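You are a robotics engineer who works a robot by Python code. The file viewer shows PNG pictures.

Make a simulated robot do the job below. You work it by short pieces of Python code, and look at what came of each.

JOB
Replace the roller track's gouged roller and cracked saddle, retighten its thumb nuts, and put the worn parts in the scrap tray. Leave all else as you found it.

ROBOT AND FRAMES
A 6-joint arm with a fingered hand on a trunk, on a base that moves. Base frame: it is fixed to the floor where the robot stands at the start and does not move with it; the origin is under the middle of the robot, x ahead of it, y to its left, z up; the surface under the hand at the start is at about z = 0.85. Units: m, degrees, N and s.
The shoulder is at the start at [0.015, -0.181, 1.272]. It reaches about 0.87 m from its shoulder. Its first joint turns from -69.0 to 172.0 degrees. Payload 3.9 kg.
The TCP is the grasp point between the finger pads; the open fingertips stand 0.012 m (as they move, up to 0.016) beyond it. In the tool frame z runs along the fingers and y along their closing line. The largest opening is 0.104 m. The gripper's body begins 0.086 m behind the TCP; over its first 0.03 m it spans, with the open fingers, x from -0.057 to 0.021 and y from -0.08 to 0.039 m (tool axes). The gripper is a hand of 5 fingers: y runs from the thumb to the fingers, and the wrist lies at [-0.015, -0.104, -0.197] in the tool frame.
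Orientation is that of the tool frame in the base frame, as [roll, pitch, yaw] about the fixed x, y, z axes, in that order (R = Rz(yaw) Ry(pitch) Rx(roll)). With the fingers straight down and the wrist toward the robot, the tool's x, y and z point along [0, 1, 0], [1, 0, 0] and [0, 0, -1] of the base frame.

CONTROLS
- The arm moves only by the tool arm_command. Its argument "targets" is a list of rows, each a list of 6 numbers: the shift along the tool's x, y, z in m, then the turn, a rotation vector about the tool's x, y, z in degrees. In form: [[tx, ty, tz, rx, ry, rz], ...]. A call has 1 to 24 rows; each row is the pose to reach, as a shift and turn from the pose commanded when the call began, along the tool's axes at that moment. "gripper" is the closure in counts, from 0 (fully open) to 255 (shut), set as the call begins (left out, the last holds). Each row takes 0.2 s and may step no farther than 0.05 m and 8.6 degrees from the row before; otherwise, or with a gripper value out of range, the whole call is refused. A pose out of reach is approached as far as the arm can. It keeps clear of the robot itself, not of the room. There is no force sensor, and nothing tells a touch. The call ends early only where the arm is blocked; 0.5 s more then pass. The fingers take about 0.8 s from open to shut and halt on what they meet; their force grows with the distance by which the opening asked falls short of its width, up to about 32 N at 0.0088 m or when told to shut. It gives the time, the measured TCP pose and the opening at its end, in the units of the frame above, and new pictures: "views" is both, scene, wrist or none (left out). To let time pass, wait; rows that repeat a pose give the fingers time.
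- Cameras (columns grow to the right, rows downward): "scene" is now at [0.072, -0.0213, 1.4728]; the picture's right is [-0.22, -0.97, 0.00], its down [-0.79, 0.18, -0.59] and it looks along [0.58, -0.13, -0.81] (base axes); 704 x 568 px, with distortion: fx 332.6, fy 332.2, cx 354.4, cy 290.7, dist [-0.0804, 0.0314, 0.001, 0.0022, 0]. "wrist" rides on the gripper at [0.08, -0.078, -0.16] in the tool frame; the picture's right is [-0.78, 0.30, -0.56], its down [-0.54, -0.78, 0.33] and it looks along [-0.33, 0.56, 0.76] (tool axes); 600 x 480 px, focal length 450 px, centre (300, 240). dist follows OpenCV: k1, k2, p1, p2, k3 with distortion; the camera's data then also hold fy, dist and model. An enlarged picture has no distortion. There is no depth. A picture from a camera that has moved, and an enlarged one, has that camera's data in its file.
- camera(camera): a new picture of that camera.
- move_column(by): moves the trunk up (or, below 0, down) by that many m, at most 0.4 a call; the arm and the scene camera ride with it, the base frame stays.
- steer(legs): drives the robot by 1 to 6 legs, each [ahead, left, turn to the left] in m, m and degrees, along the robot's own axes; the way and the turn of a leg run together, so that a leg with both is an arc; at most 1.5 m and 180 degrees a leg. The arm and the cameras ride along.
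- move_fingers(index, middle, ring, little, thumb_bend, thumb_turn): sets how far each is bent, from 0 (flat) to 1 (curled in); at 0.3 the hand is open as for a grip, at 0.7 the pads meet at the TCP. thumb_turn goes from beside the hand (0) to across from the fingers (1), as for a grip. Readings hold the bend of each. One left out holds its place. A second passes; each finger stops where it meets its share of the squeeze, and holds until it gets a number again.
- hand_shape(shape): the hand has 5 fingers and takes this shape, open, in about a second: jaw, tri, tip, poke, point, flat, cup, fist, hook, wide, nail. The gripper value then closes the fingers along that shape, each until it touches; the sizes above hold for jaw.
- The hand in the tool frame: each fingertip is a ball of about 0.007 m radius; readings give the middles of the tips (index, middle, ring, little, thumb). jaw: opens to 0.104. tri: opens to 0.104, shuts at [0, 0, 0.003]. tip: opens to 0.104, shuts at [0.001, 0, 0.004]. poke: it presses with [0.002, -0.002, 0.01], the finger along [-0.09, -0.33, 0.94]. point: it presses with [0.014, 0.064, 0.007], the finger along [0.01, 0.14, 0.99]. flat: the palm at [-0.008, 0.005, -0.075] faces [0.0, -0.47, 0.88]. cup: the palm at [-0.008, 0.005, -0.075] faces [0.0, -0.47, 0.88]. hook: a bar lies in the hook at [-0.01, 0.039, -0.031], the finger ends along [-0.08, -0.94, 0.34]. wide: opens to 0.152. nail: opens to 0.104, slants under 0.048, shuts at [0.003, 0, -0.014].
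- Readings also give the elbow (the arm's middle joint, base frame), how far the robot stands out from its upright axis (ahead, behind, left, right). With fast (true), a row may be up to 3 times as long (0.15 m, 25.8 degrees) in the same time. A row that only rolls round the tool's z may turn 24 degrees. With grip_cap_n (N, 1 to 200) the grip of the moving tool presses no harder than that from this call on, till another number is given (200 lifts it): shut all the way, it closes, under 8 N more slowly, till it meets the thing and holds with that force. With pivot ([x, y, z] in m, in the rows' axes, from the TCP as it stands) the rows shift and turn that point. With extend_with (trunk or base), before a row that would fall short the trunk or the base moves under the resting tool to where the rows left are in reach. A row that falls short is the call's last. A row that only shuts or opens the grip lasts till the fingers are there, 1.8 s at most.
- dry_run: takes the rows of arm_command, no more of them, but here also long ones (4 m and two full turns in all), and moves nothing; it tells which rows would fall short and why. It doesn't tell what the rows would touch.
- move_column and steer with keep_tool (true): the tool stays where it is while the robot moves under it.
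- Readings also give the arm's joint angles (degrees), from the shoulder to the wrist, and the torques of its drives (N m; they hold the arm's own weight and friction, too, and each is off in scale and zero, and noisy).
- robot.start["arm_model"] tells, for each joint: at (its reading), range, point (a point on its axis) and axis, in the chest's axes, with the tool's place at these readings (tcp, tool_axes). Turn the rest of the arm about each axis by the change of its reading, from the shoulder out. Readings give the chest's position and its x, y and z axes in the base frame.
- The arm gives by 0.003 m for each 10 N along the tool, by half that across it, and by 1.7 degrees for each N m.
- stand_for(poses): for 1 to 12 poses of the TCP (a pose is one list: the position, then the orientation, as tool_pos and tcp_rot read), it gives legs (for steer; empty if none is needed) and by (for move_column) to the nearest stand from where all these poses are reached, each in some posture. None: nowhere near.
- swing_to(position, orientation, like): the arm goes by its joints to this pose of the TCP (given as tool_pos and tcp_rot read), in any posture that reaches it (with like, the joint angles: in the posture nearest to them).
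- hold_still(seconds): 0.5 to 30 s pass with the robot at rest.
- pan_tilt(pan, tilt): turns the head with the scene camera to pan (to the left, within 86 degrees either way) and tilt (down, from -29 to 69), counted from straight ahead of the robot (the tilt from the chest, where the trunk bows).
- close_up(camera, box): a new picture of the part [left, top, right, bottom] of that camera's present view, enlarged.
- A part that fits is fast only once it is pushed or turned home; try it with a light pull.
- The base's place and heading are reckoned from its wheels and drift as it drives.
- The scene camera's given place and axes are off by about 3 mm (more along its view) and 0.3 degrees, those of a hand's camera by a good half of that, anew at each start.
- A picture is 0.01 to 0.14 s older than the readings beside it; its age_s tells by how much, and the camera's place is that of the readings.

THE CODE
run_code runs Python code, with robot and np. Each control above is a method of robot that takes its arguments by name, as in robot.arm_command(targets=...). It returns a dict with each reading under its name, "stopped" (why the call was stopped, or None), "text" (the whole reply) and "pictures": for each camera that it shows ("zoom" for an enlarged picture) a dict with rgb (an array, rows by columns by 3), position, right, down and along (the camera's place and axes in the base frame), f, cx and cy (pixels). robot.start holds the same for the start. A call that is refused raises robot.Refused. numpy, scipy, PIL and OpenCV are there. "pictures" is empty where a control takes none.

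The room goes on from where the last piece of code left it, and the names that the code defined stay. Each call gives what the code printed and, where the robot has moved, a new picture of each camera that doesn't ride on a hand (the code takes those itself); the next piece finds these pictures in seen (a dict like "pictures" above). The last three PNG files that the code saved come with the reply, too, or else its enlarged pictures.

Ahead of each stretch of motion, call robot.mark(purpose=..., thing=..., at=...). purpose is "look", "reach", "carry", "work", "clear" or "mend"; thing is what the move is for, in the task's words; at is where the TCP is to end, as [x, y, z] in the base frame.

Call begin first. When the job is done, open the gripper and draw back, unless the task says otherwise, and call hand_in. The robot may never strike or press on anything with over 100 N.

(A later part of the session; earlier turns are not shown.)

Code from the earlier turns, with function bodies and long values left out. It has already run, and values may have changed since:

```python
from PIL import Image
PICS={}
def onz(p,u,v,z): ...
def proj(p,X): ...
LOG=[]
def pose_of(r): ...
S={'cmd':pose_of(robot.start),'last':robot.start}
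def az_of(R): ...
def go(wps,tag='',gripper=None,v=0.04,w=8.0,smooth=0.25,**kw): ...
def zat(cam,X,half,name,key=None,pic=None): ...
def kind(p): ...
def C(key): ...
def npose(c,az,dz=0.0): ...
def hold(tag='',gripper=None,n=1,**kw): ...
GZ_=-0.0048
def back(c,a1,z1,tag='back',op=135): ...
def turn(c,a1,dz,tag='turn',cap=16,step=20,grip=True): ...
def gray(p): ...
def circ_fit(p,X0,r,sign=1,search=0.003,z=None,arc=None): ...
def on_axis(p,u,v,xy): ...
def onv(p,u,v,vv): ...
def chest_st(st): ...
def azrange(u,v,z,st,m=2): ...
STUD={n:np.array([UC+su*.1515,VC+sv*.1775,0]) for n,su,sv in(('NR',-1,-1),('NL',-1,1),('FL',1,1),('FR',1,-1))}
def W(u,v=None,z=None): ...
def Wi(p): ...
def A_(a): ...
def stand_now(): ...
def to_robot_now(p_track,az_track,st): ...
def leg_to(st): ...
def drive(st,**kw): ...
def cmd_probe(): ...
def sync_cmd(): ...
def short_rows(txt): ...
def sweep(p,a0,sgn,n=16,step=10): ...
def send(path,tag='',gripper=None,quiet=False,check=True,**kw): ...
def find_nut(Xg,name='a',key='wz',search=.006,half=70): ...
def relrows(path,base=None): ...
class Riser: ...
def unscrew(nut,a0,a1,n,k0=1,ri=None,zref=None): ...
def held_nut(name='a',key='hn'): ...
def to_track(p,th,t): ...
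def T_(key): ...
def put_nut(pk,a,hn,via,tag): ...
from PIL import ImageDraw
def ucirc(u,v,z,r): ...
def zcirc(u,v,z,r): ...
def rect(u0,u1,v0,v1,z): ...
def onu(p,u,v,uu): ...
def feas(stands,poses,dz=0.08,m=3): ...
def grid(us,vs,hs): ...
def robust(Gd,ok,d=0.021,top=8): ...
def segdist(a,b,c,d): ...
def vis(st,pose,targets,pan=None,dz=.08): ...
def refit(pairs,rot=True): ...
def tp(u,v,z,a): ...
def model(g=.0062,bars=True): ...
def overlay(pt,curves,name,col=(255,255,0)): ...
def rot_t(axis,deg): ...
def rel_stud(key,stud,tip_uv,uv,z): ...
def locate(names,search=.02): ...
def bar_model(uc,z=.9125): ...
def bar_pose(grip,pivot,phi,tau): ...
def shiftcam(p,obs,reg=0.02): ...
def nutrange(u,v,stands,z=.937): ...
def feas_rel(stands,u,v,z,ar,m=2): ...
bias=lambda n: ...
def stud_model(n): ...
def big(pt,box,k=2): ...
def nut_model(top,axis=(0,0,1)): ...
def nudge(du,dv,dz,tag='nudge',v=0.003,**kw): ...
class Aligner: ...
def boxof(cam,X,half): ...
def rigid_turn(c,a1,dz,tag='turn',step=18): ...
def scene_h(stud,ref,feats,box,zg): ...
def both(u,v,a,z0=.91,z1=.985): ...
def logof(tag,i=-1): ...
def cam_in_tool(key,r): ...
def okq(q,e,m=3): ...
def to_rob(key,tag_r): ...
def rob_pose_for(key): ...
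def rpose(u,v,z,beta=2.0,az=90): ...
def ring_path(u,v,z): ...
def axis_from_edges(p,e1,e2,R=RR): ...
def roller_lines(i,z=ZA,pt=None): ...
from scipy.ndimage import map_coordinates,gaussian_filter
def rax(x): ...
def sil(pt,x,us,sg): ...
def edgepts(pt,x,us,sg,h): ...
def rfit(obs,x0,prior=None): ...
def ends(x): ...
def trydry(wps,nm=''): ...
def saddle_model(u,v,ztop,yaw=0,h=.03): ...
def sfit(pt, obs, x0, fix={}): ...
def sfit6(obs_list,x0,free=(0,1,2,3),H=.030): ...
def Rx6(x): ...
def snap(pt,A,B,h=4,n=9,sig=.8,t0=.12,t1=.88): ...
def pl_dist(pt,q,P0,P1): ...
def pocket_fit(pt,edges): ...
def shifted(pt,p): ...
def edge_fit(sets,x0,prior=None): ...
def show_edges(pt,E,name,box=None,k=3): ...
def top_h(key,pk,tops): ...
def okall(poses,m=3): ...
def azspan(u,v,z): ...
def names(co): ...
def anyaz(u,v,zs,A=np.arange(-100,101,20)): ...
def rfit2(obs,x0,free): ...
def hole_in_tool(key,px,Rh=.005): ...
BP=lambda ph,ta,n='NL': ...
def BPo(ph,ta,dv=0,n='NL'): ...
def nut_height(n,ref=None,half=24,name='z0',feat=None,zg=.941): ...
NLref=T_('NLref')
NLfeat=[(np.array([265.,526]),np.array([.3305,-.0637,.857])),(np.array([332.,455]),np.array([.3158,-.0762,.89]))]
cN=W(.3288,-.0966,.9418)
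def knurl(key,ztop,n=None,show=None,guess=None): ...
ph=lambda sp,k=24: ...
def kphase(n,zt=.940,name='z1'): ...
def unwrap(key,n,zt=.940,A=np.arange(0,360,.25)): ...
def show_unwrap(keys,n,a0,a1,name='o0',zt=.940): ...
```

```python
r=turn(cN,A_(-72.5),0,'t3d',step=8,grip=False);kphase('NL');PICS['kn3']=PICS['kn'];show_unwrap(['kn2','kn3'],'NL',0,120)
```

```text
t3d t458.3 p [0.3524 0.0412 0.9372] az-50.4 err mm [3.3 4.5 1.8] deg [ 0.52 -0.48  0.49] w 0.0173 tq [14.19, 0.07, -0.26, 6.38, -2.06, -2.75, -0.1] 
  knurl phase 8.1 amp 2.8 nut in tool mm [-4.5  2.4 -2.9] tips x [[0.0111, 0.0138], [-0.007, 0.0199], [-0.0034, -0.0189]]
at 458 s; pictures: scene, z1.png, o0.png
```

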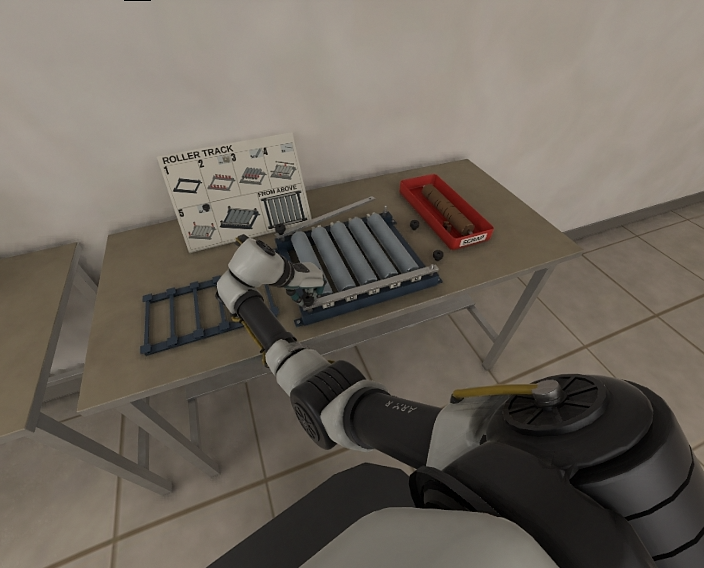

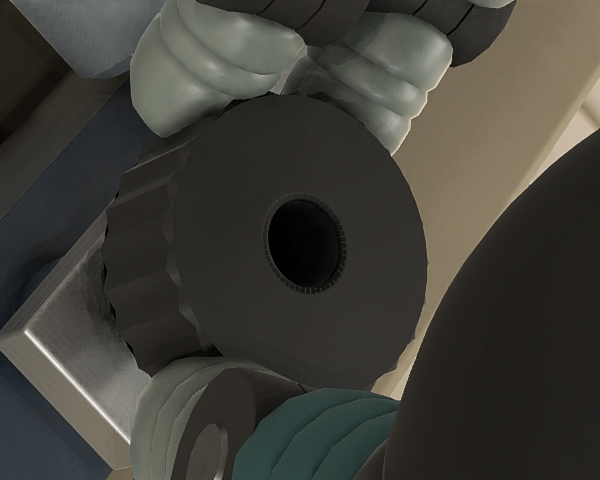

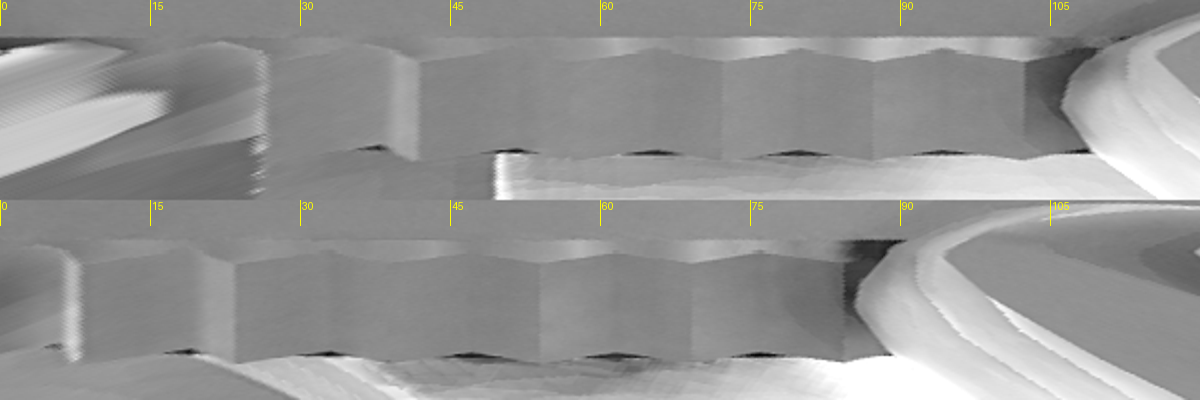

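```python
r=turn(cN,A_(-95),0,'t3e',step=8,grip=False);kphase('NL');PICS['kn4']=PICS['kn'];show_unwrap(['kn3','kn4'],'NL',-20,100)
```

```text
t3e t459.7 p [0.3525 0.0388 0.9375] az-72.3 err mm [2.9 2.3 2.1] deg [ 0.18 -0.57  1.09] w 0.0162 tq [16.54, -0.63, -0.45, 4.65, -1.16, -2.55, 0.18] 
  knurl phase 7.6 amp 5.3 nut in tool mm [-2.1  0.5 -2.5] tips x [[0.0096, 0.0135], [-0.007, 0.0199], [-0.0048, -0.0201]]
at 460 s; pictures: scene, z1.png, o0.png
```

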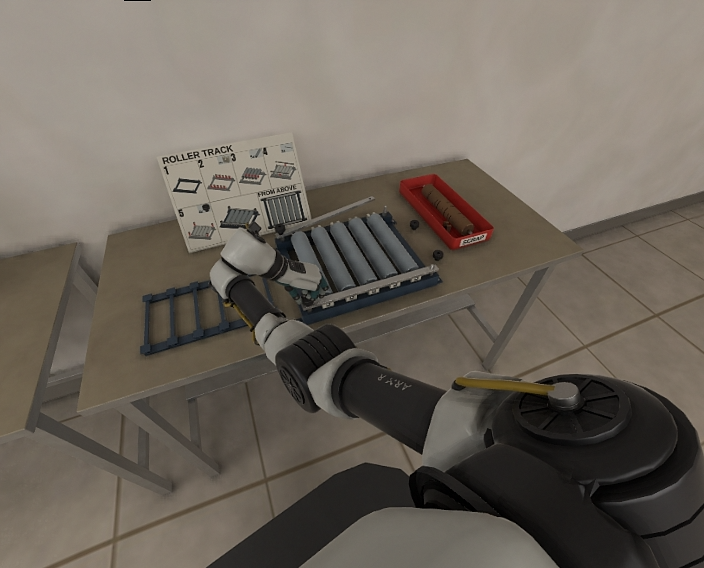

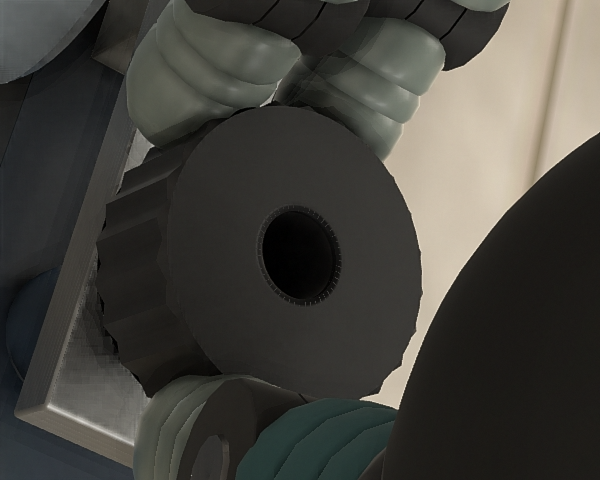

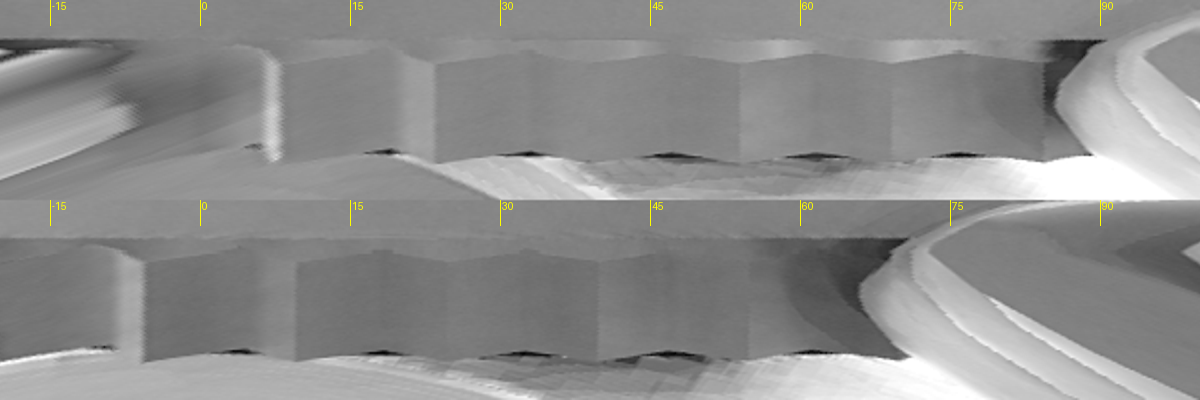

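```python
r=back(cN,A_(45),GZ_-.0018,op=130);kphase('NL');PICS['kn5']=PICS['kn']
print(nut_height('NL',NLref,feat=NLfeat,name='z2'))
r=turn(cN,A_(20),0,'t4',cap=32,step=8);kphase('NL');PICS['kn6']=PICS['kn'];show_unwrap(['kn5','kn6'],'NL',85,205)
```

```text
back t463.5 p [0.3501 0.0369 0.9371] az66.3 err mm [2.5 1.6 1.9] deg [ 0.6  -0.37 -0.31] w 0.0516 tq [15.26, 3.67, -0.4, 6.59, -0.27, 0.69, 0.03] 
  knurl phase 8.0 amp 10.3 nut in tool mm [ 0.7  1.4 -2.9] tips x [[0.009, 0.0325], [-0.0085, 0.0326], [-0.0004, -0.0342]]
(array([ 0.3305, -0.0975,  0.9403]), 2, np.float64(0.37))
t4 t466.5 p [0.3461 0.0396 0.9369] az42.0 err mm [-1.5  3.8  1.7] deg [ 0.69 -0.32  0.39] w 0.0199 tq [14.75, 5.49, -0.51, 7.11, -1.95, 1.02, 0.08] 
  knurl phase 7.9 amp 6.1 nut in tool mm [-2.8  2.3 -3.1] tips x [[0.0097, 0.0174], [-0.0102, 0.0215], [-0.008, -0.0167]]
at 466 s; pictures: scene, z2.png, z1.png, o0.png
```

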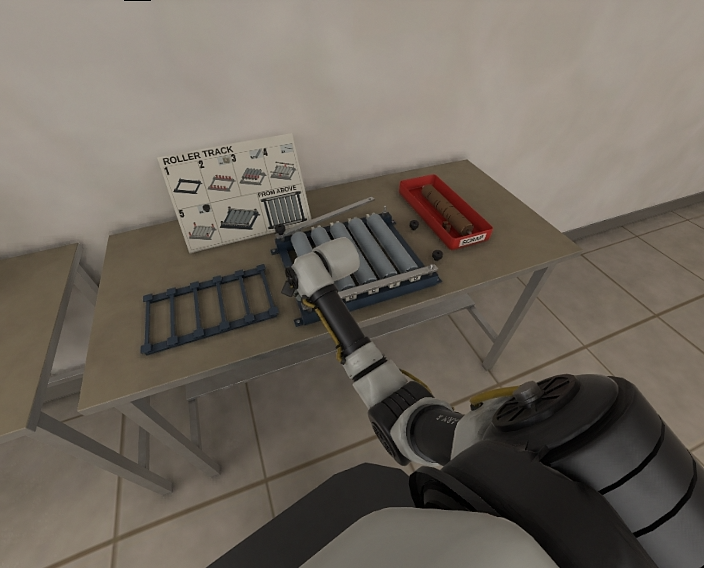

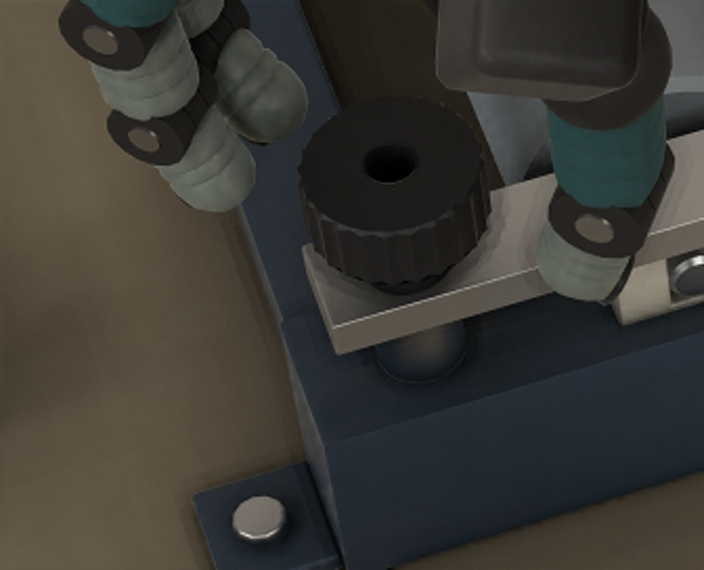

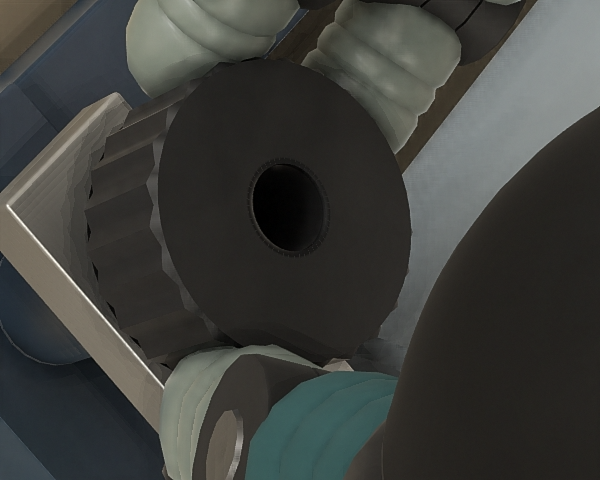

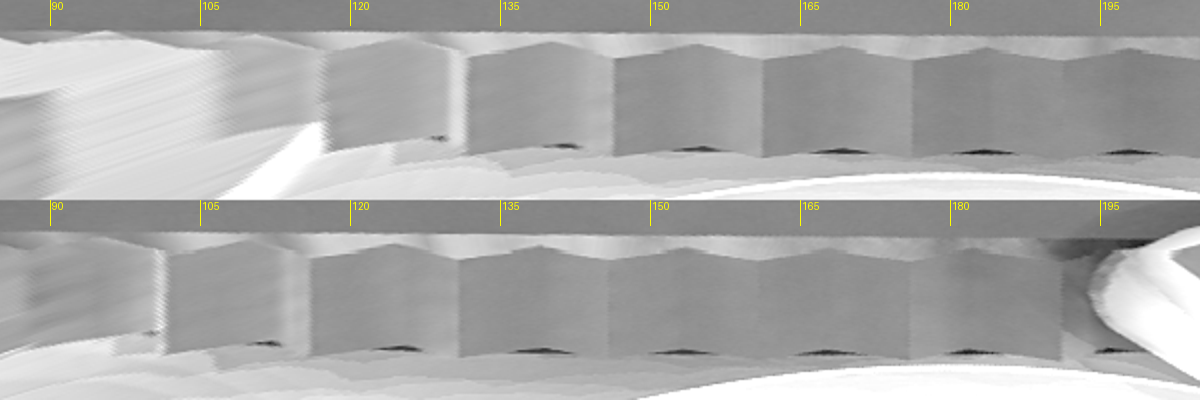

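```python
r=turn(cN,A_(8),0,'t4b',step=8,grip=False);kphase('NL');PICS['kn7']=PICS['kn'];show_unwrap(['kn6','kn7'],'NL',75,195)
```

```text
t4b t467.5 p [0.3472 0.04   0.9356] az30.4 err mm [-0.5  3.9  0.4] deg [ 0.68 -0.18  0.79] w 0.0195 tq [14.31, 5.68, -0.15, 7.47, -2.97, 1.02, 0.3] 
  knurl phase 14.0 amp 6.1 nut in tool mm [-3.7  0.9 -4.4] tips x [[0.0088, 0.0168], [-0.0106, 0.02], [-0.0066, -0.0169]]
at 468 s; pictures: scene, z1.png, o0.png
```

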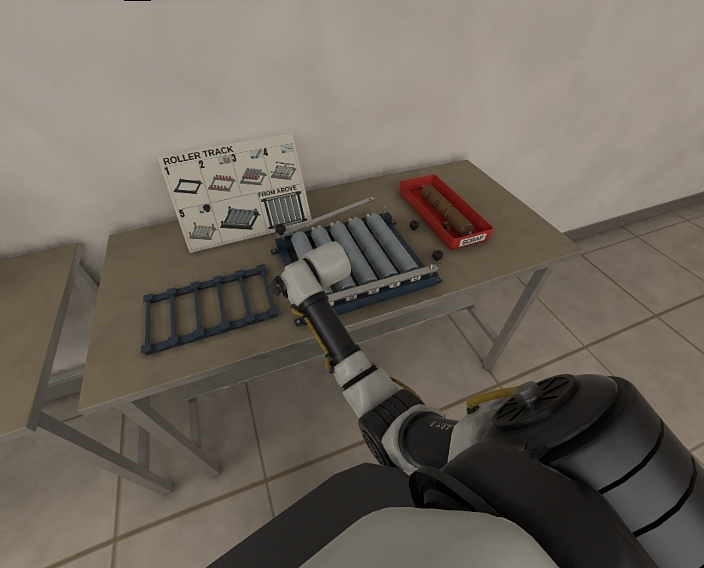

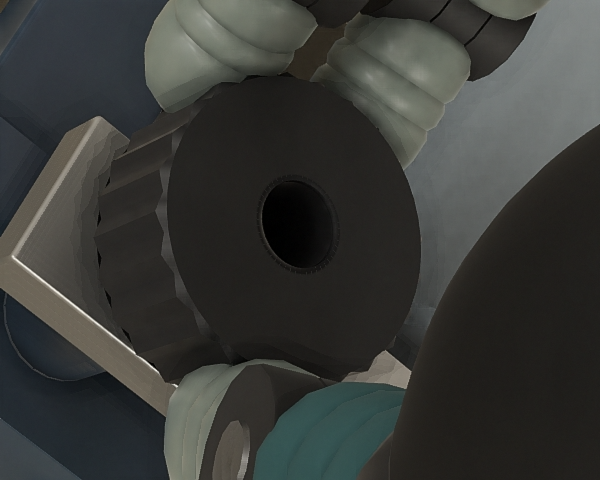

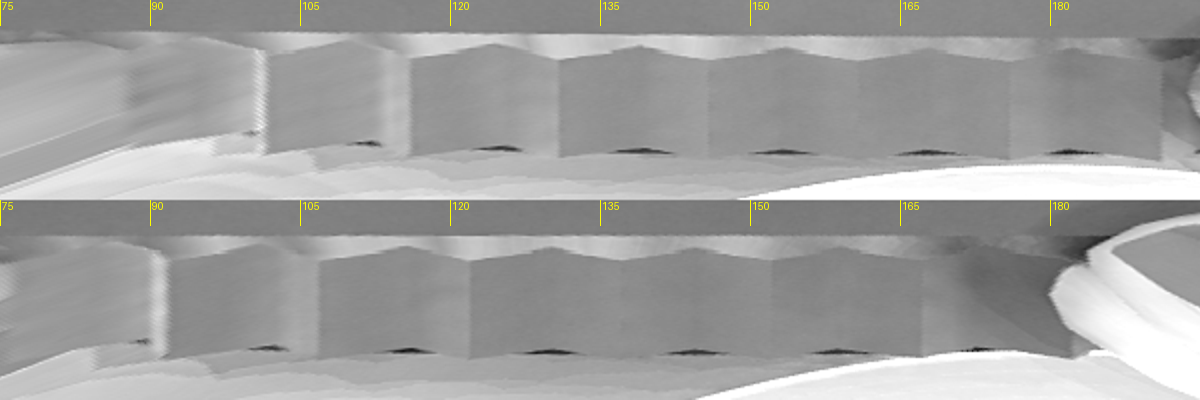

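```python
def valley(key,n,zt=.940):
    p=T_(key);d=p['position']-np.r_[STUD[n][:2],zt];a0=np.degrees(np.arctan2(d[1],d[0]));A=a0+np.arange(-42,14,.2);U=unwrap(key,n,zt,A)
    body=np.median(U[45:65],axis=0);s=1-U[70:82].min(0)/body;s=np.clip(s-.15,0,1)*np.hanning(len(A))**.5
    c=(s*np.exp(1j*24*np.radians(A))).sum();return round((np.degrees(np.angle(c))/24)%15,1),round(abs(c)/max(s.sum(),1e-6),2)
print([valley('kn%d'%i,'NL') for i in range(8)])
```

```text
[(np.float64(8.0), np.float64(0.82)), (np.float64(10.1), np.float64(0.8)), (np.float64(5.1), np.float64(0.8)), (np.float64(2.2), np.float64(0.66)), (np.float64(2.5), np.float64(0.62)), (np.float64(4.3), np.float64(0.79)), (np.float64(4.0), np.float64(0.78)), (np.float64(10.1), np.float64(0.82))]
at 468 s; pictures: none, as the robot has not moved
```

```python
def kp(n,zt=.940,name='z1'):
    zat('wrist',W(*STUD[n][:2],zt),70,name,'kn');v_,q_=valley('kn',n,zt);f=S['last']['fingertips']
    print('   valley %.1f q %.2f'%(v_,q_),'tips',[f[i][:2] for i in(0,1,4)]);return v_
def creep(n,c,a_end,step=12.5,stop_n=2):
    v0=kp(n);still=0;tot=0
    while S['az']-step>=A_(a_end)-1e-6:
        turn(c,S['az']-step,0,'tw',step=12.6,grip=False);v1=kp(n);d=(v0-v1+1.5)%15-1.5;v0=v1;tot+=d;print('   nut turned %.1f total %.1f'%(d,tot))
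        still=still+1 if abs(d)<1.5 else 0
        if still>=stop_n or S['last']['grip_width']<.012:return True
    return False
print(creep('NL',cN,-55))
```

```text
valley 10.1 q 0.82 tips [[0.0088, 0.0168], [-0.0106, 0.02], [-0.0066, -0.0169]]
tw t468.1 p [0.3476 0.0414 0.9364] az18.5 err mm [-0.2  5.1  1.2] deg [ 0.59 -0.54  1.39] w 0.0189 tq [13.9, 4.82, -0.52, 6.98, -3.04, 0.56, 0.41] 
   valley 2.5 q 0.76 tips [[0.0088, 0.0168], [-0.0107, 0.02], [-0.0083, -0.0167]]
   nut turned 7.6 total 7.6
tw t468.7 p [0.3475 0.0424 0.9354] az6.0 err mm [-0.5  5.9  0.2] deg [ 0.55 -0.55  1.39] w 0.0188 tq [13.5, 4.7, -0.41, 7.58, -3.17, -0.11, 0.48] 
   valley 12.0 q 0.78 tips [[0.0096, 0.0138], [-0.0107, 0.02], [-0.0099, -0.0172]]
   nut turned 5.5 total 13.1
tw t469.4 p [0.3496 0.0315 0.9358] az-7.6 err mm [ 1.4 -5.1  0.6] deg [ 0.03 -0.51  0.29] w 0.0182 tq [17.96, -3.91, -0.33, 7.65, -0.52, 1.68, 0.58] 
   valley 13.0 q 0.80 tips [[0.0099, 0.0188], [-0.0098, 0.0102], [-0.0041, -0.0161]]
   nut turned -1.0 total 12.1
tw t470.2 p [0.3455 0.0288 0.9358] az-20.4 err mm [-3.  -7.9  0.6] deg [-0.4  -0.49 -0.01] w 0.0172 tq [22.02, -5.92, -0.28, 8.37, 0.25, 3.5, 0.62] 
   valley 13.4 q 0.78 tips [[0.0073, 0.0193], [-0.0104, 0.0062], [-0.007, -0.0109]]
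   nut turned -0.4 total 11.7
True
at 470 s; pictures: scene, z1.png
```

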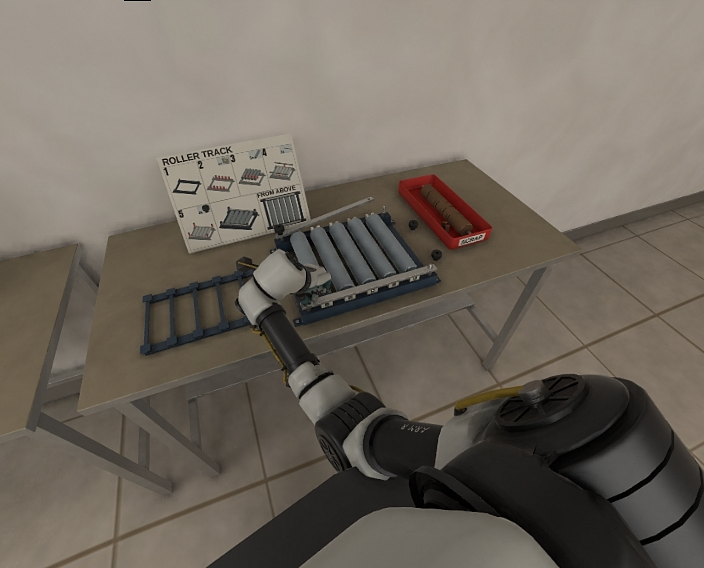

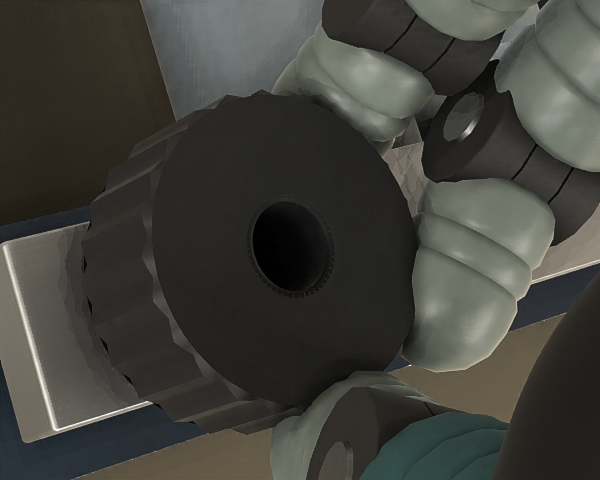

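```python
robot.mark(purpose='clear',thing='near left thumb nut',at=list(cN+[0,0,.025]))
r=hold('open',gripper=130)
kp('NL')
print(len(LOG));
for i,l in enumerate(LOG[:140]):
    r_=l[1]
    if 'tool_pos' in r_:print(i,l[0],r_['clock'],np.round(r_['tool_pos'],4).tolist(),round(az_of(pose_of(r_)[1]),1),r_['grip_width'],r_['joint torques'][4:],[r_['fingertips'][k][0] for k in(0,1,4)])
```

```text
1 [0.09, 0.22, 0.03] [0.0093, -0.0094, 0.0008]
60 back 168.0 [0.6319, 0.1442, 0.937] -37.1 0.049 [-1.3, -0.14, 0.05] [0.0086, -0.0091, -0.0002]
61 turn 171.5 [0.6315, 0.1418, 0.9375] 123.4 0.0239 [0.06, -0.07, 0.03] [0.0086, -0.0093, 0.001]
62 above FR 177.7 [0.7427, -0.1626, 0.9805] -63.1 0.0505 [-1.38, -0.12, 0.01] [0.0092, -0.0087, 0.0001]
63 above FR 178.8 [0.76, -0.1892, 0.9677] -83.9 0.0505 [-1.37, -0.13, 0.06] [0.0092, -0.0087, 0.0001]
64 at FR 180.7 [0.763, -0.1895, 0.9342] -104.7 0.0505 [-1.22, -0.47, 0.04] [0.0092, -0.0087, 0.0001]
65 turn 185.4 [0.7569, -0.1929, 0.9361] 115.3 0.0187 [-0.77, 2.35, -0.26] [0.0087, -0.012, -0.0017]
66 back 190.4 [0.7623, -0.1882, 0.9354] -86.6 0.0488 [-1.43, -0.35, 0.01] [0.0098, -0.0085, -0.0002]
67 turn 194.8 [0.7619, -0.1897, 0.936] 103.2 0.0256 [-0.54, -0.09, 0.07] [0.0089, -0.0098, 0.0008]
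68 back 198.8 [0.7621, -0.1895, 0.9367] -86.9 0.0491 [-1.45, -0.2, 0.03] [0.0095, -0.0077, 0.0004]
69 turn 203.1 [0.7603, -0.1899, 0.9362] 103.3 0.0222 [-0.32, 0.63, -0.09] [0.0091, -0.0088, 0.0002]
70 back 206.9 [0.7638, -0.1892, 0.9354] -87.2 0.0488 [-1.42, -0.26, 0.04] [0.0083, -0.0072, -0.0004]
71 turn 211.1 [0.7621, -0.189, 0.9373] 103.5 0.0228 [-0.59, -0.06, 0.0] [0.0098, -0.0091, 0.0016]
72 back 215.0 [0.7633, -0.1895, 0.9374] -86.6 0.0496 [-1.26, -0.36, 0.12] [0.0093, -0.0086, 0.0004]
73 turn 219.1 [0.7617, -0.1901, 0.9375] 103.2 0.025 [-0.24, 0.13, 0.08] [0.0087, -0.0084, 0.0004]
74 back 223.0 [0.7634, -0.1878, 0.9379] -87.0 0.0496 [-1.45, -0.32, -0.02] [0.0086, -0.009, 0.0]
75 turn 227.4 [0.7607, -0.1907, 0.9403] 103.3 0.0226 [-0.59, 0.13, 0.05] [0.0101, -0.0099, 0.0002]
76 lift 229.0 [0.7616, -0.1912, 0.9668] 103.1 0.0254 [0.14, 0.32, 0.12] [0.0086, -0.0099, 0.0014]
77 set FR 231.9 [0.7388, -0.2904, 0.8728] 83.0 0.0254 [0.05, 0.35, 0.14] [0.0086, -0.0091, 0.0014]
78 above far bar 236.5 [0.7594, -0.1886, 0.9514] 20.9 0.0483 [-1.23, 0.42, 0.01] [0.0089, -0.008, 0.0001]
79 at far bar 238.6 [0.7596, -0.1886, 0.9117] 21.2 0.0397 [-1.13, 0.49, 0.04] [0.0092, -0.0082, -0.0002]
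80 grip 239.5 [0.7624, -0.1882, 0.9137] 21.2 0.0232 [-1.15, 0.52, 0.04] [0.0092, -0.0092, 0.0007]
81 tilt 241.0 [0.7606, -0.1881, 0.9212] 21.1 0.0162 [-1.05, 0.5, 0.08] [0.0092, -0.0095, 0.0]
82 tilt 242.5 [0.7611, -0.1876, 0.9377] 21.2 0.0158 [-1.19, 0.51, 0.13] [0.0084, -0.0081, 0.0009]
83 swing 245.9 [0.8361, -0.1469, 0.9031] 35.0 0.0157 [-0.76, 0.77, 0.12] [0.0084, -0.0081, 0.0009]
84 open 247.5 [0.8361, -0.146, 0.9033] 35.1 0.0398 [-0.84, 0.75, 0.05] [0.0093, -0.0088, -0.0001]
85 up 251.4 [0.4634, 0.2457, 0.9862] 121.3 0.0498 [0.09, 0.56, 0.13] [0.008, -0.0086, -0.0004]
86 drive 254.5 [0.2654, 0.1883, 0.9852] 100.5 0.0498 [0.05, 0.53, -0.04] [0.008, -0.0086, -0.0004]
87 above pNL 255.5 [0.2598, 0.2006, 0.907] 101.1 0.0498 [-0.06, 0.38, 0.01] [0.008, -0.0086, -0.0004]
88 at pNL 256.8 [0.2597, 0.203, 0.8739] 101.1 0.0498 [-0.12, 0.21, 0.11] [0.008, -0.0086, -0.0004]
89 grip 258.3 [0.2594, 0.2028, 0.8737] 101.1 0.0258 [0.02, 0.42, 0.02] [0.0092, -0.009, 0.0004]
90 over stud 260.8 [0.3511, 0.0286, 0.9595] 125.4 0.0265 [0.0, 0.04, -0.01] [0.0075, -0.0086, 0.001]
91 nudge 261.8 [0.3479, 0.0309, 0.9548] 125.4 0.0265 [0.17, -0.05, 0.09] [0.0075, -0.0086, 0.001]
92 down 263.0 [0.3488, 0.0299, 0.9461] 125.4 0.0265 [-0.02, 0.07, 0.07] [0.0075, -0.0086, 0.001]
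93 down 264.1 [0.3485, 0.0293, 0.9433] 125.4 0.0269 [0.06, -0.2, 0.11] [0.0075, -0.0088, 0.001]
94 turn 267.2 [0.3533, 0.0326, 0.942] -78.7 0.0245 [-1.83, -0.63, 0.14] [0.008, -0.0095, -0.0006]
95 back 271.1 [0.3498, 0.029, 0.9383] 125.4 0.0496 [0.02, 0.03, 0.12] [0.0086, -0.0096, 0.0003]
96 turn 275.3 [0.352, 0.0345, 0.9385] -78.7 0.0251 [-2.12, -0.03, 0.27] [0.0097, -0.0098, -0.0032]
97 back 279.2 [0.351, 0.0293, 0.9378] 125.2 0.0485 [0.0, 0.03, 0.04] [0.0092, -0.0075, -0.0003]
98 turn 283.7 [0.3524, 0.0339, 0.9368] -78.8 0.0246 [-1.9, 0.34, 0.3] [0.0078, -0.0089, -0.0038]
99 above near bar 288.1 [0.4789, -0.299, 0.9495] 21.2 0.0494 [-0.84, 0.86, 0.14] [0.009, -0.0077, -0.0003]
100 at near bar 289.5 [0.4808, -0.2972, 0.9109] 21.1 0.0366 [-0.79, 0.85, 0.12] [0.0095, -0.0092, 0.0001]
101 grip 290.9 [0.4807, -0.2971, 0.9108] 21.1 0.0177 [-0.78, 0.79, 0.08] [0.0093, -0.0072, 0.0003]
102 tilt 292.9 [0.481, -0.2982, 0.9385] 21.3 0.0145 [-1.01, 0.73, -0.04] [0.0093, -0.0089, -0.0004]
103 swing 296.6 [0.3969, -0.3196, 0.9016] 7.2 0.0145 [-1.14, 0.7, 0.16] [0.0093, -0.0091, -0.0004]
104 open 298.2 [0.3968, -0.3193, 0.9019] 7.1 0.0424 [-1.07, 0.68, 0.07] [0.0087, -0.0086, 0.0002]
105 up 301.8 [0.3252, 0.1362, 1.0008] 78.5 0.0532 [-0.09, 0.7, 0.1] [0.0092, -0.0089, 0.0009]
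106 drive 306.8 [0.5024, -0.064, 1.0012] 111.5 0.0532 [-0.24, 0.69, 0.04] [0.0092, -0.0089, 0.0009]
107 above r2 308.5 [0.5328, -0.02, 0.9405] 111.5 0.0538 [-0.28, 0.42, 0.09] [0.0092, -0.0089, 0.0]
108 at r2 309.9 [0.5304, -0.0187, 0.9129] 111.5 0.048 [-0.09, 0.42, 0.02] [0.009, -0.0082, 0.0001]
109 deeper 310.5 [0.5312, -0.0199, 0.9122] 111.3 0.0486 [-0.26, 0.26, 0.01] [0.009, -0.0097, -0.0007]
110 grip 311.9 [0.5308, -0.0196, 0.9126] 111.4 0.0374 [-0.64, 0.08, -0.02] [0.0083, -0.0085, -0.0004]
111 lift 313.5 [0.5316, -0.0187, 0.9242] 111.3 0.0279 [-0.33, 0.14, 0.05] [0.0081, -0.0089, -0.001]
112 deep 315.8 [0.5319, -0.0188, 0.9095] 111.6 0.0469 [-0.48, 0.12, -0.06] [0.0085, -0.0093, -0.0004]
113 grip 317.2 [0.5317, -0.0196, 0.9075] 111.6 0.0409 [-0.53, 0.31, -0.01] [0.0091, -0.0086, -0.0006]
114 push 318.5 [0.5318, -0.0202, 0.9063] 111.6 0.0421 [-0.73, 0.38, -0.12] [0.0081, -0.0085, -0.0005]
115 lift 320.4 [0.5306, -0.0201, 0.9192] 111.5 0.0359 [-0.01, 0.64, 0.1] [0.008, -0.0095, -0.0011]
116 lift 321.9 [0.5328, -0.0205, 0.975] 111.5 0.0357 [0.1, 0.78, 0.07] [0.008, -0.0095, -0.0011]
117 in tray 326.2 [0.8175, -0.4153, 0.893] 111.4 0.0356 [-1.02, 0.59, -0.17] [0.0081, -0.0083, 0.0002]
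118 ease 327.0 [0.8188, -0.4121, 0.8941] 111.5 0.0352 [-0.23, 0.33, 0.03] [0.0081, -0.0083, 0.0002]
119 up 329.4 [0.7756, -0.3636, 0.9696] 111.4 0.0594 [-0.05, 0.32, 0.05] [0.008, -0.0091, 0.0004]
120 above r4 331.8 [0.5774, -0.1369, 0.9388] 111.4 0.0473 [-0.22, 0.68, 0.03] [0.0078, -0.0093, -0.0002]
121 down 333.1 [0.5785, -0.1371, 0.9086] 111.4 0.0468 [-0.04, 0.02, 0.1] [0.0077, -0.0094, 0.0003]
122 close 333.9 [0.5784, -0.1369, 0.9082] 111.3 0.0428 [-0.12, 0.17, -0.04] [0.0087, -0.0087, -0.0004]
123 seat 334.9 [0.5774, -0.1367, 0.9078] 111.3 0.04 [-0.33, -0.46, -0.15] [0.0087, -0.0078, -0.0004]
124 firm 335.5 [0.5772, -0.1368, 0.9078] 111.4 0.0388 [-0.48, -0.53, -0.11] [0.008, -0.0083, -0.0001]
125 lift 336.9 [0.5773, -0.1394, 0.9224] 111.4 0.0371 [0.08, 0.79, 0.15] [0.008, -0.0083, -0.0001]
126 carry 339.6 [0.5312, -0.0207, 0.9297] 111.3 0.0361 [0.04, 0.82, 0.04] [0.0095, -0.0079, 0.0006]
127 lower 340.9 [0.5308, -0.0181, 0.9095] 111.3 0.0361 [-0.01, 0.53, -0.01] [0.0095, -0.0079, 0.0006]
128 open 342.0 [0.53, -0.0173, 0.9078] 111.4 0.0486 [0.0, 0.48, 0.07] [0.0088, -0.0089, 0.0004]
129 up 343.3 [0.5314, -0.02, 0.9467] 111.3 0.049 [-0.06, 0.56, 0.03] [0.009, -0.0089, -0.0001]
130 over 346.2 [0.4378, -0.1933, 0.9247] 111.1 0.0441 [-0.1, 0.65, 0.04] [0.0074, -0.0087, 0.0002]
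131 down 347.4 [0.434, -0.1939, 0.9029] 111.1 0.0441 [-0.19, 0.64, 0.01] [0.0074, -0.0087, 0.0002]
132 close 349.1 [0.4344, -0.1947, 0.9023] 111.5 0.0234 [-0.38, 1.06, 0.04] [0.0086, -0.0096, -0.0003]
133 pull 350.2 [0.4342, -0.1936, 0.912] 111.5 0.0225 [-0.08, 1.42, 0.2] [0.0086, -0.0096, 0.0002]
134 pull 351.6 [0.4345, -0.1929, 0.9448] 111.3 0.0232 [-0.12, 0.54, 0.11] [0.0072, -0.0091, 0.0018]
135 totray 355.4 [0.7202, -0.3955, 0.9135] 21.4 0.023 [-1.42, 0.53, 0.05] [0.0072, -0.0083, -0.0002]
136 down 356.6 [0.7176, -0.3933, 0.8818] 21.4 0.0229 [-1.34, 0.49, 0.12] [0.0072, -0.0083, -0.0002]
137 open 358.1 [0.7179, -0.393, 0.8816] 21.4 0.0464 [-1.28, 0.43, 0.05] [0.0089, -0.0077, 0.0]
138 up 359.9 [0.7196, -0.3945, 0.954] 21.4 0.0461 [-1.44, 0.28, -0.01] [0.0089, -0.0092, 0.0]
139 shape 360.8 [0.7197, -0.3944, 0.9541] 21.4 0.0991 [-1.31, 0.37, 0.05] [0.0009, -0.008, 0.0004]
at 472 s; pictures: scene, z1.png
```

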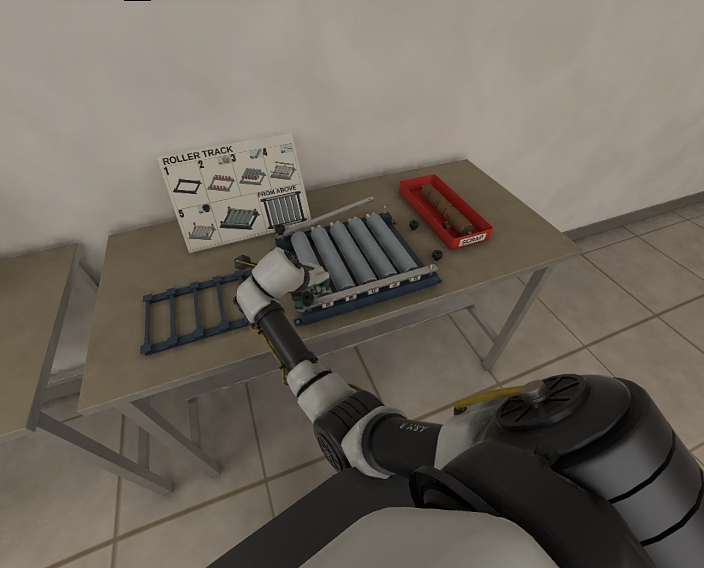

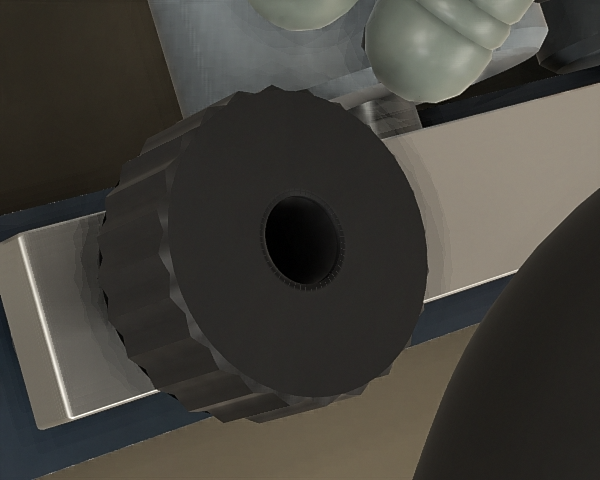

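```python
for i,l in enumerate(LOG[:60]):
    r_=l[1]
    if 'tool_pos' in r_:print(i,l[0],r_['clock'],round(r_['tool_pos'][2],4),round(az_of(pose_of(r_)[1]),1),r_['grip_width'],r_['joint torques'][4:],[r_['fingertips'][k][0] for k in(0,1,4)])
```

```text
0  2.0 1.0511 0.1 0.1035 [-0.91, 0.64, 0.12] [0.006, -0.0109, -0.0001]
1  2.9 1.0516 0.1 0.1021 [-0.89, 0.65, 0.03] [0.0081, -0.0091, -0.0001]
2 above NR 6.9 0.973 -110.0 0.0518 [-1.4, -0.1, -0.01] [0.0073, -0.0092, -0.0009]
3 at NR 8.1 0.9342 -110.0 0.0518 [-1.26, -0.07, 0.06] [0.0073, -0.0092, -0.0009]
4 grip 10.9 0.9341 -110.0 0.0214 [-2.02, -0.61, 0.02] [0.009, -0.0087, 0.0]
5 turn 12.5 0.9356 -60.2 0.0189 [-1.68, 0.37, 0.03] [0.0119, -0.0073, 0.0022]
6 turn 14.8 0.9368 90.2 0.0189 [0.14, -1.09, 0.26] [0.01, -0.0087, 0.0002]
7 back 18.6 0.9373 -110.3 0.0492 [-1.29, -0.16, 0.05] [0.0098, -0.0077, 0.0002]
8 turn 22.7 0.9383 90.1 0.0227 [0.14, -0.88, 0.16] [0.0086, -0.0098, -0.0006]
9 back 26.5 0.9391 -110.4 0.0492 [-1.25, -0.17, 0.0] [0.009, -0.0082, 0.0001]
10 turn 30.4 0.9399 89.9 0.0241 [0.02, 0.28, 0.05] [0.0088, -0.0087, 0.0001]
11 back 34.2 0.9386 -109.9 0.049 [-1.24, -0.16, 0.04] [0.0094, -0.0091, 0.0006]
12 turn 38.3 0.9405 90.4 0.0227 [0.25, -0.63, 0.18] [0.0084, -0.0091, 0.0002]
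13 back 42.3 0.9389 -110.1 0.0489 [-1.26, -0.08, 0.01] [0.008, -0.0088, 0.0001]
14 turn 46.5 0.9409 90.1 0.022 [-0.05, -0.72, 0.14] [0.0083, -0.0094, 0.0]
15 back 50.4 0.9391 -110.1 0.0493 [-1.26, -0.04, -0.01] [0.0089, -0.0098, -0.0003]
16 turn 54.3 0.943 89.9 0.0221 [-0.02, 0.09, 0.05] [0.0088, -0.0096, -0.0003]
17 lift 55.9 0.9698 89.7 0.0212 [0.21, 0.2, 0.02] [0.0075, -0.0096, -0.0005]
18 set NR 59.3 0.8742 24.6 0.0217 [-0.29, 0.67, 0.01] [0.0092, -0.0076, -0.0005]
19 up 61.9 0.9836 9.8 0.0533 [-0.55, 0.7, -0.02] [0.0089, -0.0084, -0.0004]
20 pre 63.9 0.9955 -48.8 0.0533 [-1.05, 0.64, 0.07] [0.0089, -0.0084, -0.0004]
21 drive 67.2 0.9957 5.2 0.0533 [-1.2, 0.64, 0.05] [0.0089, -0.0084, -0.0004]
22  68.4 0.9957 5.2 0.0533 [-1.07, 0.63, 0.07] [0.0089, -0.0084, -0.0004]
23 drive 70.1 0.9955 -2.2 0.0533 [-1.16, 0.59, 0.02] [0.0089, -0.0084, -0.0004]
24 above NL 72.2 0.9708 -63.5 0.0533 [-1.28, -0.15, 0.04] [0.0089, -0.0084, -0.0004]
25 at NL 73.5 0.935 -78.5 0.0506 [-1.2, -0.4, 0.04] [0.0084, -0.009, -0.0001]
26 turn 78.3 0.9372 151.5 0.0199 [-0.52, 0.32, -0.07] [0.0091, -0.0099, 0.0002]
27 back 82.3 0.9364 -78.4 0.0494 [-1.23, -0.2, 0.03] [0.0087, -0.0092, -0.0001]
28 turn 86.4 0.9371 151.9 0.0233 [-0.48, 0.35, -0.06] [0.0083, -0.0093, -0.0004]
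29 back 90.9 0.9367 -78.6 0.0487 [-1.21, -0.22, 0.09] [0.0087, -0.0092, -0.0002]
30 turn 95.1 0.9384 151.8 0.0233 [-0.72, 0.39, -0.13] [0.0084, -0.0093, 0.001]
31 back 99.0 0.9374 -78.5 0.0491 [-1.17, -0.19, 0.05] [0.0089, -0.0086, 0.0007]
32 turn 103.2 0.9388 151.8 0.0233 [-0.66, 0.7, -0.15] [0.0099, -0.0082, 0.001]
33 back 107.1 0.9374 -78.4 0.0495 [-1.22, -0.4, 0.06] [0.009, -0.0084, 0.0004]
34 turn 111.3 0.942 151.9 0.0215 [-0.28, 0.09, -0.06] [0.0088, -0.0093, -0.0015]
35 lift 112.6 0.9617 148.4 0.022 [0.07, -0.05, 0.04] [0.0088, -0.0093, 0.0001]
36 set NL 115.6 0.8708 106.5 0.022 [-0.03, 0.52, 0.07] [0.0088, -0.0093, 0.0001]
37 up 118.3 0.9844 111.5 0.0512 [0.09, 0.37, 0.11] [0.0088, -0.0096, -0.0001]
38 drive 122.3 0.9846 158.6 0.0512 [0.01, 0.48, 0.07] [0.0088, -0.0096, -0.0001]
39  123.5 0.9848 158.5 0.0512 [-0.03, 0.43, 0.06] [0.0088, -0.0096, -0.0001]
40 above bar 126.2 0.9522 -158.8 0.0378 [0.01, 0.04, 0.06] [0.0088, -0.0082, 0.0005]
41 at bar 127.7 0.9103 -158.7 0.038 [0.03, -0.13, 0.03] [0.0088, -0.0082, 0.0005]
42 level 128.3 0.9122 -158.8 0.038 [0.18, 0.11, 0.07] [0.0088, -0.0082, 0.0005]
43 grip 129.9 0.912 -158.7 0.0156 [-0.12, 0.29, 0.01] [0.0078, -0.0086, 0.0008]
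44 lift1 131.2 0.9218 -158.8 0.0127 [0.07, -0.21, 0.09] [0.0089, -0.008, -0.0001]
45 lift2 132.3 0.9247 -158.8 0.0127 [0.2, 0.18, -0.04] [0.0089, -0.008, -0.0006]
46 lift3 134.5 0.9318 -158.6 0.011 [0.13, 0.13, 0.05] [0.0066, -0.0089, -0.0014]
47 lower1 135.7 0.926 -158.7 0.0114 [0.06, -0.06, 0.19] [0.0081, -0.0139, -0.0014]
48 lower2 137.0 0.9256 -159.0 0.0111 [0.07, -0.02, -0.06] [0.0073, -0.0096, -0.002]
49 ease 138.1 0.9237 -159.0 0.0111 [0.31, -0.11, 0.05] [0.0079, -0.0096, -0.002]
50 lower3 139.2 0.9199 -159.0 0.0111 [0.14, -0.07, -0.03] [0.0079, -0.0096, -0.0012]
51 lower4 140.2 0.913 -158.9 0.0111 [0.15, -0.06, 0.05] [0.0079, -0.0096, -0.0012]
52 up 142.7 0.9839 -166.6 0.0377 [-0.01, 0.31, 0.01] [0.0077, -0.0083, 0.0003]
53 drive 145.6 0.9837 153.7 0.0377 [0.13, 0.3, 0.0] [0.0077, -0.0083, 0.0003]
54  146.8 0.9824 153.7 0.0377 [0.08, 0.28, 0.09] [0.0077, -0.0083, 0.0003]
55 above FL 152.0 0.9707 -30.9 0.0505 [-1.37, 0.17, -0.02] [0.0079, -0.0087, -0.0006]
56 at FL 153.7 0.9353 -36.9 0.0505 [-1.45, -0.1, 0.02] [0.0079, -0.0087, -0.0006]
57 turn 157.3 0.9355 123.4 0.0196 [-0.2, 0.48, -0.05] [0.01, -0.0103, 0.0012]
58 back 160.9 0.9365 -37.0 0.0493 [-1.38, 0.06, 0.01] [0.0084, -0.0089, 0.0014]
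59 turn 164.6 0.9372 123.1 0.0241 [0.09, 0.22, 0.03] [0.0093, -0.0094, 0.0008]
at 472 s; pictures: none, as the robot has not moved
```

```python
for st_ in[(-.22,-.16,10),(-.20,-.17,10),(-.1,-.045,-10),(-.16,-.12,0),(-.18,-.2,10),(-.24,-.24,20),(-.2,-.26,20)]:
    print(st_,'stud',azrange(.3305,-.4525,.937,st_),azrange(.3305,-.4525,.975,st_),'park',azrange(.415,-.532,.873,st_),azrange(.415,-.532,.96,st_))
```

```text
(-0.22, -0.16, 10) stud [(-120, 115)] [(-105, 100)] park [(-75, 35)] [(-95, 50)]
(-0.2, -0.17, 10) stud [(-110, 110)] [(-95, 100)] park [(-90, 45)] [(-110, 65)]
(-0.1, -0.045, -10) stud [(-130, 90)] [(-120, 80)] park [(-90, 25)] [(-110, 45)]
(-0.16, -0.12, 0) stud [(-120, 100)] [(-105, 90)] park [(-90, 35)] [(-110, 55)]
(-0.18, -0.2, 10) stud [(-100, 105)] [(-90, 100)] park [(-100, 65)] [(-120, 80)]
(-0.24, -0.24, 20) stud [(-100, 120)] [(-85, 110)] park [(-85, 55)] [(-105, 75)]
(-0.2, -0.26, 20) stud [(-90, 120)] [(-80, 115)] park [(-110, 80)] [(-130, 100)]
at 472 s; pictures: none, as the robot has not moved
```

```python
r=go([npose(cN,S['az'],.022),tp(.345,-.135,.968,-15)],'up',v=0.025)
print(nut_height('NL',NLref,feat=NLfeat,name='z2'))
robot.mark(purpose='reach',thing='near right thumb nut',at=list(W(.415,-.532,.873)))
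r=drive((-.20,-.17,10));print(sync_cmd(),Wi(S['cmd'][0]))
z=zat('scene',W(.33,-.075,.885),28,'z0');z=zat('scene',W(.37,-.49,.89),40,'z1')
```

```text
up t474.2 p [0.3781 0.006  0.9695] az6.6 err mm [0.1 0.2 1.5] deg [ 0.37 -0.56 -0.01] w 0.0517 tq [15.13, 1.71, -0.44, 6.29, -1.08, 0.76, 0.07] 
(array([ 0.33  , -0.1005,  0.9443]), 2, np.float64(0.0))
drive t476.5 p [ 0.5227 -0.1834  0.9684] az3.5 err mm [ 2.8 -0.4  0.4] deg [ 0.41 -0.18  0.19] w 0.0517 tq [15.06, 1.06, -0.43, 7.02, -1.07, 0.6, 0.02] 
leg [ 0.034 -0.208 -3.292] now [-0.2027 -0.166   9.9923] [0.626, 0.309, 0.284, 0.368] None
[-0.0009  0.0024  0.0011] [ 0.4099 -0.3617  0.9695]
at 476 s; pictures: scene, z2.png, z0.png, z1.png
```

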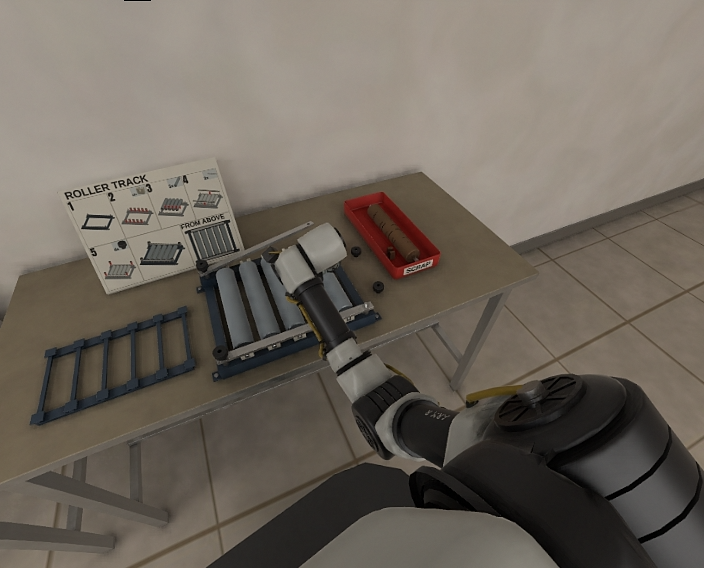

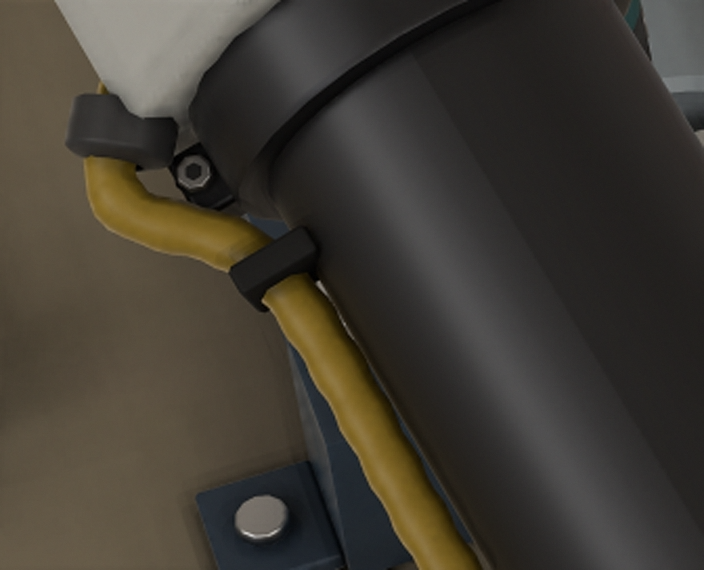

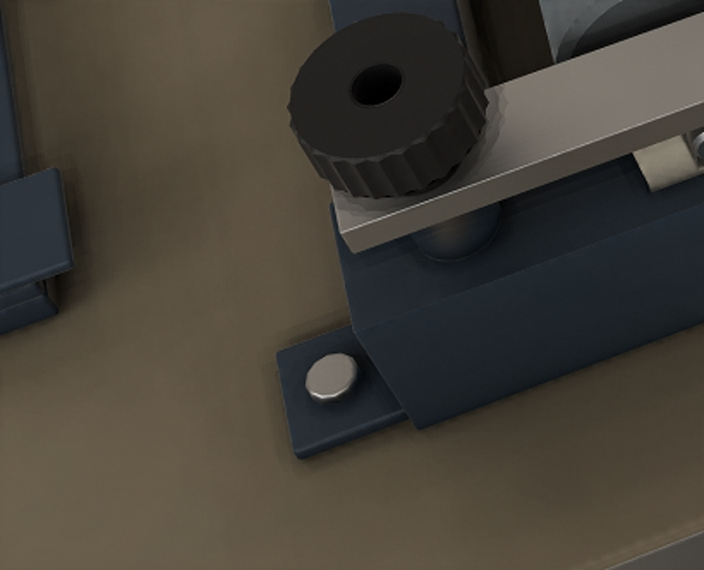

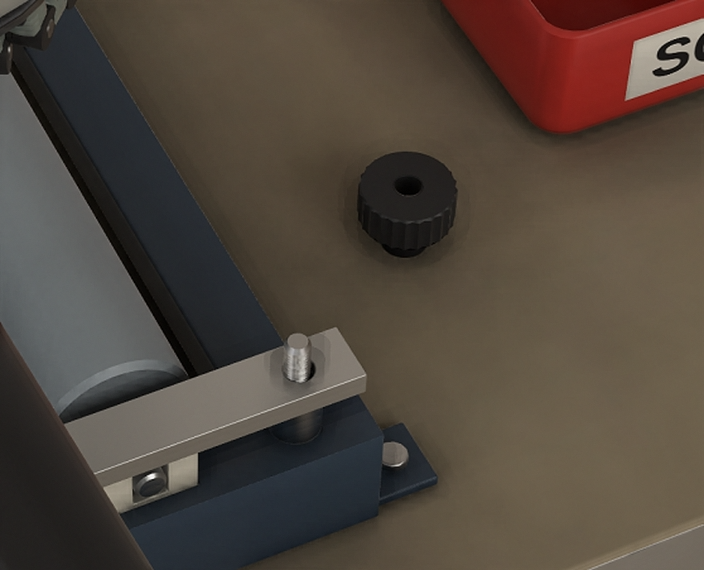

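```python
pB=onz(C('z0'),331,375,.857);pNR=onz(C('z1'),297,341,.9265);pNLn=onz(C('z0'),376,84,.940);pP=onz(C('z1'),408,185,.8775)
refit([(STUD['NR']+bias('NR'),pNR),(np.array([.3305,-.0637,0])+bias('N'),pB)]);print(stand_now(),'NL top',on_axis(T_('z0'),376,84,STUD['NL']+bias('N')[:len(STUD['NL'])]),'park',Wi(pP))
z=zat('scene',W(.3305,-.465,.912),24,'z0','NRref');NRref=T_('NRref')
pk=W(Wi(pP)[0]-.001,Wi(pP)[1],.8775)
w_=[npose(pk,A_(25),.085),npose(pk,A_(30),.022)]
r=go([tp(.412,-.47,.968,10)]+w_,'overNR',gripper=130,v=0.035)
Xn=find_nut(pk,'z1');print(Wi(Xn),Wi(pose_of(r)[0]),Wi(S['cmd'][0]))
```

```text
th 21.61 t [0.0065 0.0039 0.    ] res mm [[0.0, 0.2], [0.0, -0.2]]
(np.float64(-0.2016453895738454), np.float64(-0.16601302621334488), np.float64(9.985539881790572)) NL top [ 0.3312 -0.0975  0.9403] park [ 0.4108 -0.5321  0.8775]
overNR t478.7 p [ 0.5824 -0.3389  0.8983] az51.4 err mm [ 0.1  0.9 -1.2] deg [ 0.52 -0.15 -0.22] w 0.0517 tq [13.43, 9.98, -0.56, 6.24, -0.28, 0.64, 0.0] 
nut px [319.9 228.1] score 0.19 off mm [1.3 0.6 0. ]
[ 0.4112 -0.532   0.8775] [ 0.4091 -0.5308  0.8983] [ 0.4087 -0.5316  0.8995]
at 479 s; pictures: scene, z0.png, z1.png
```

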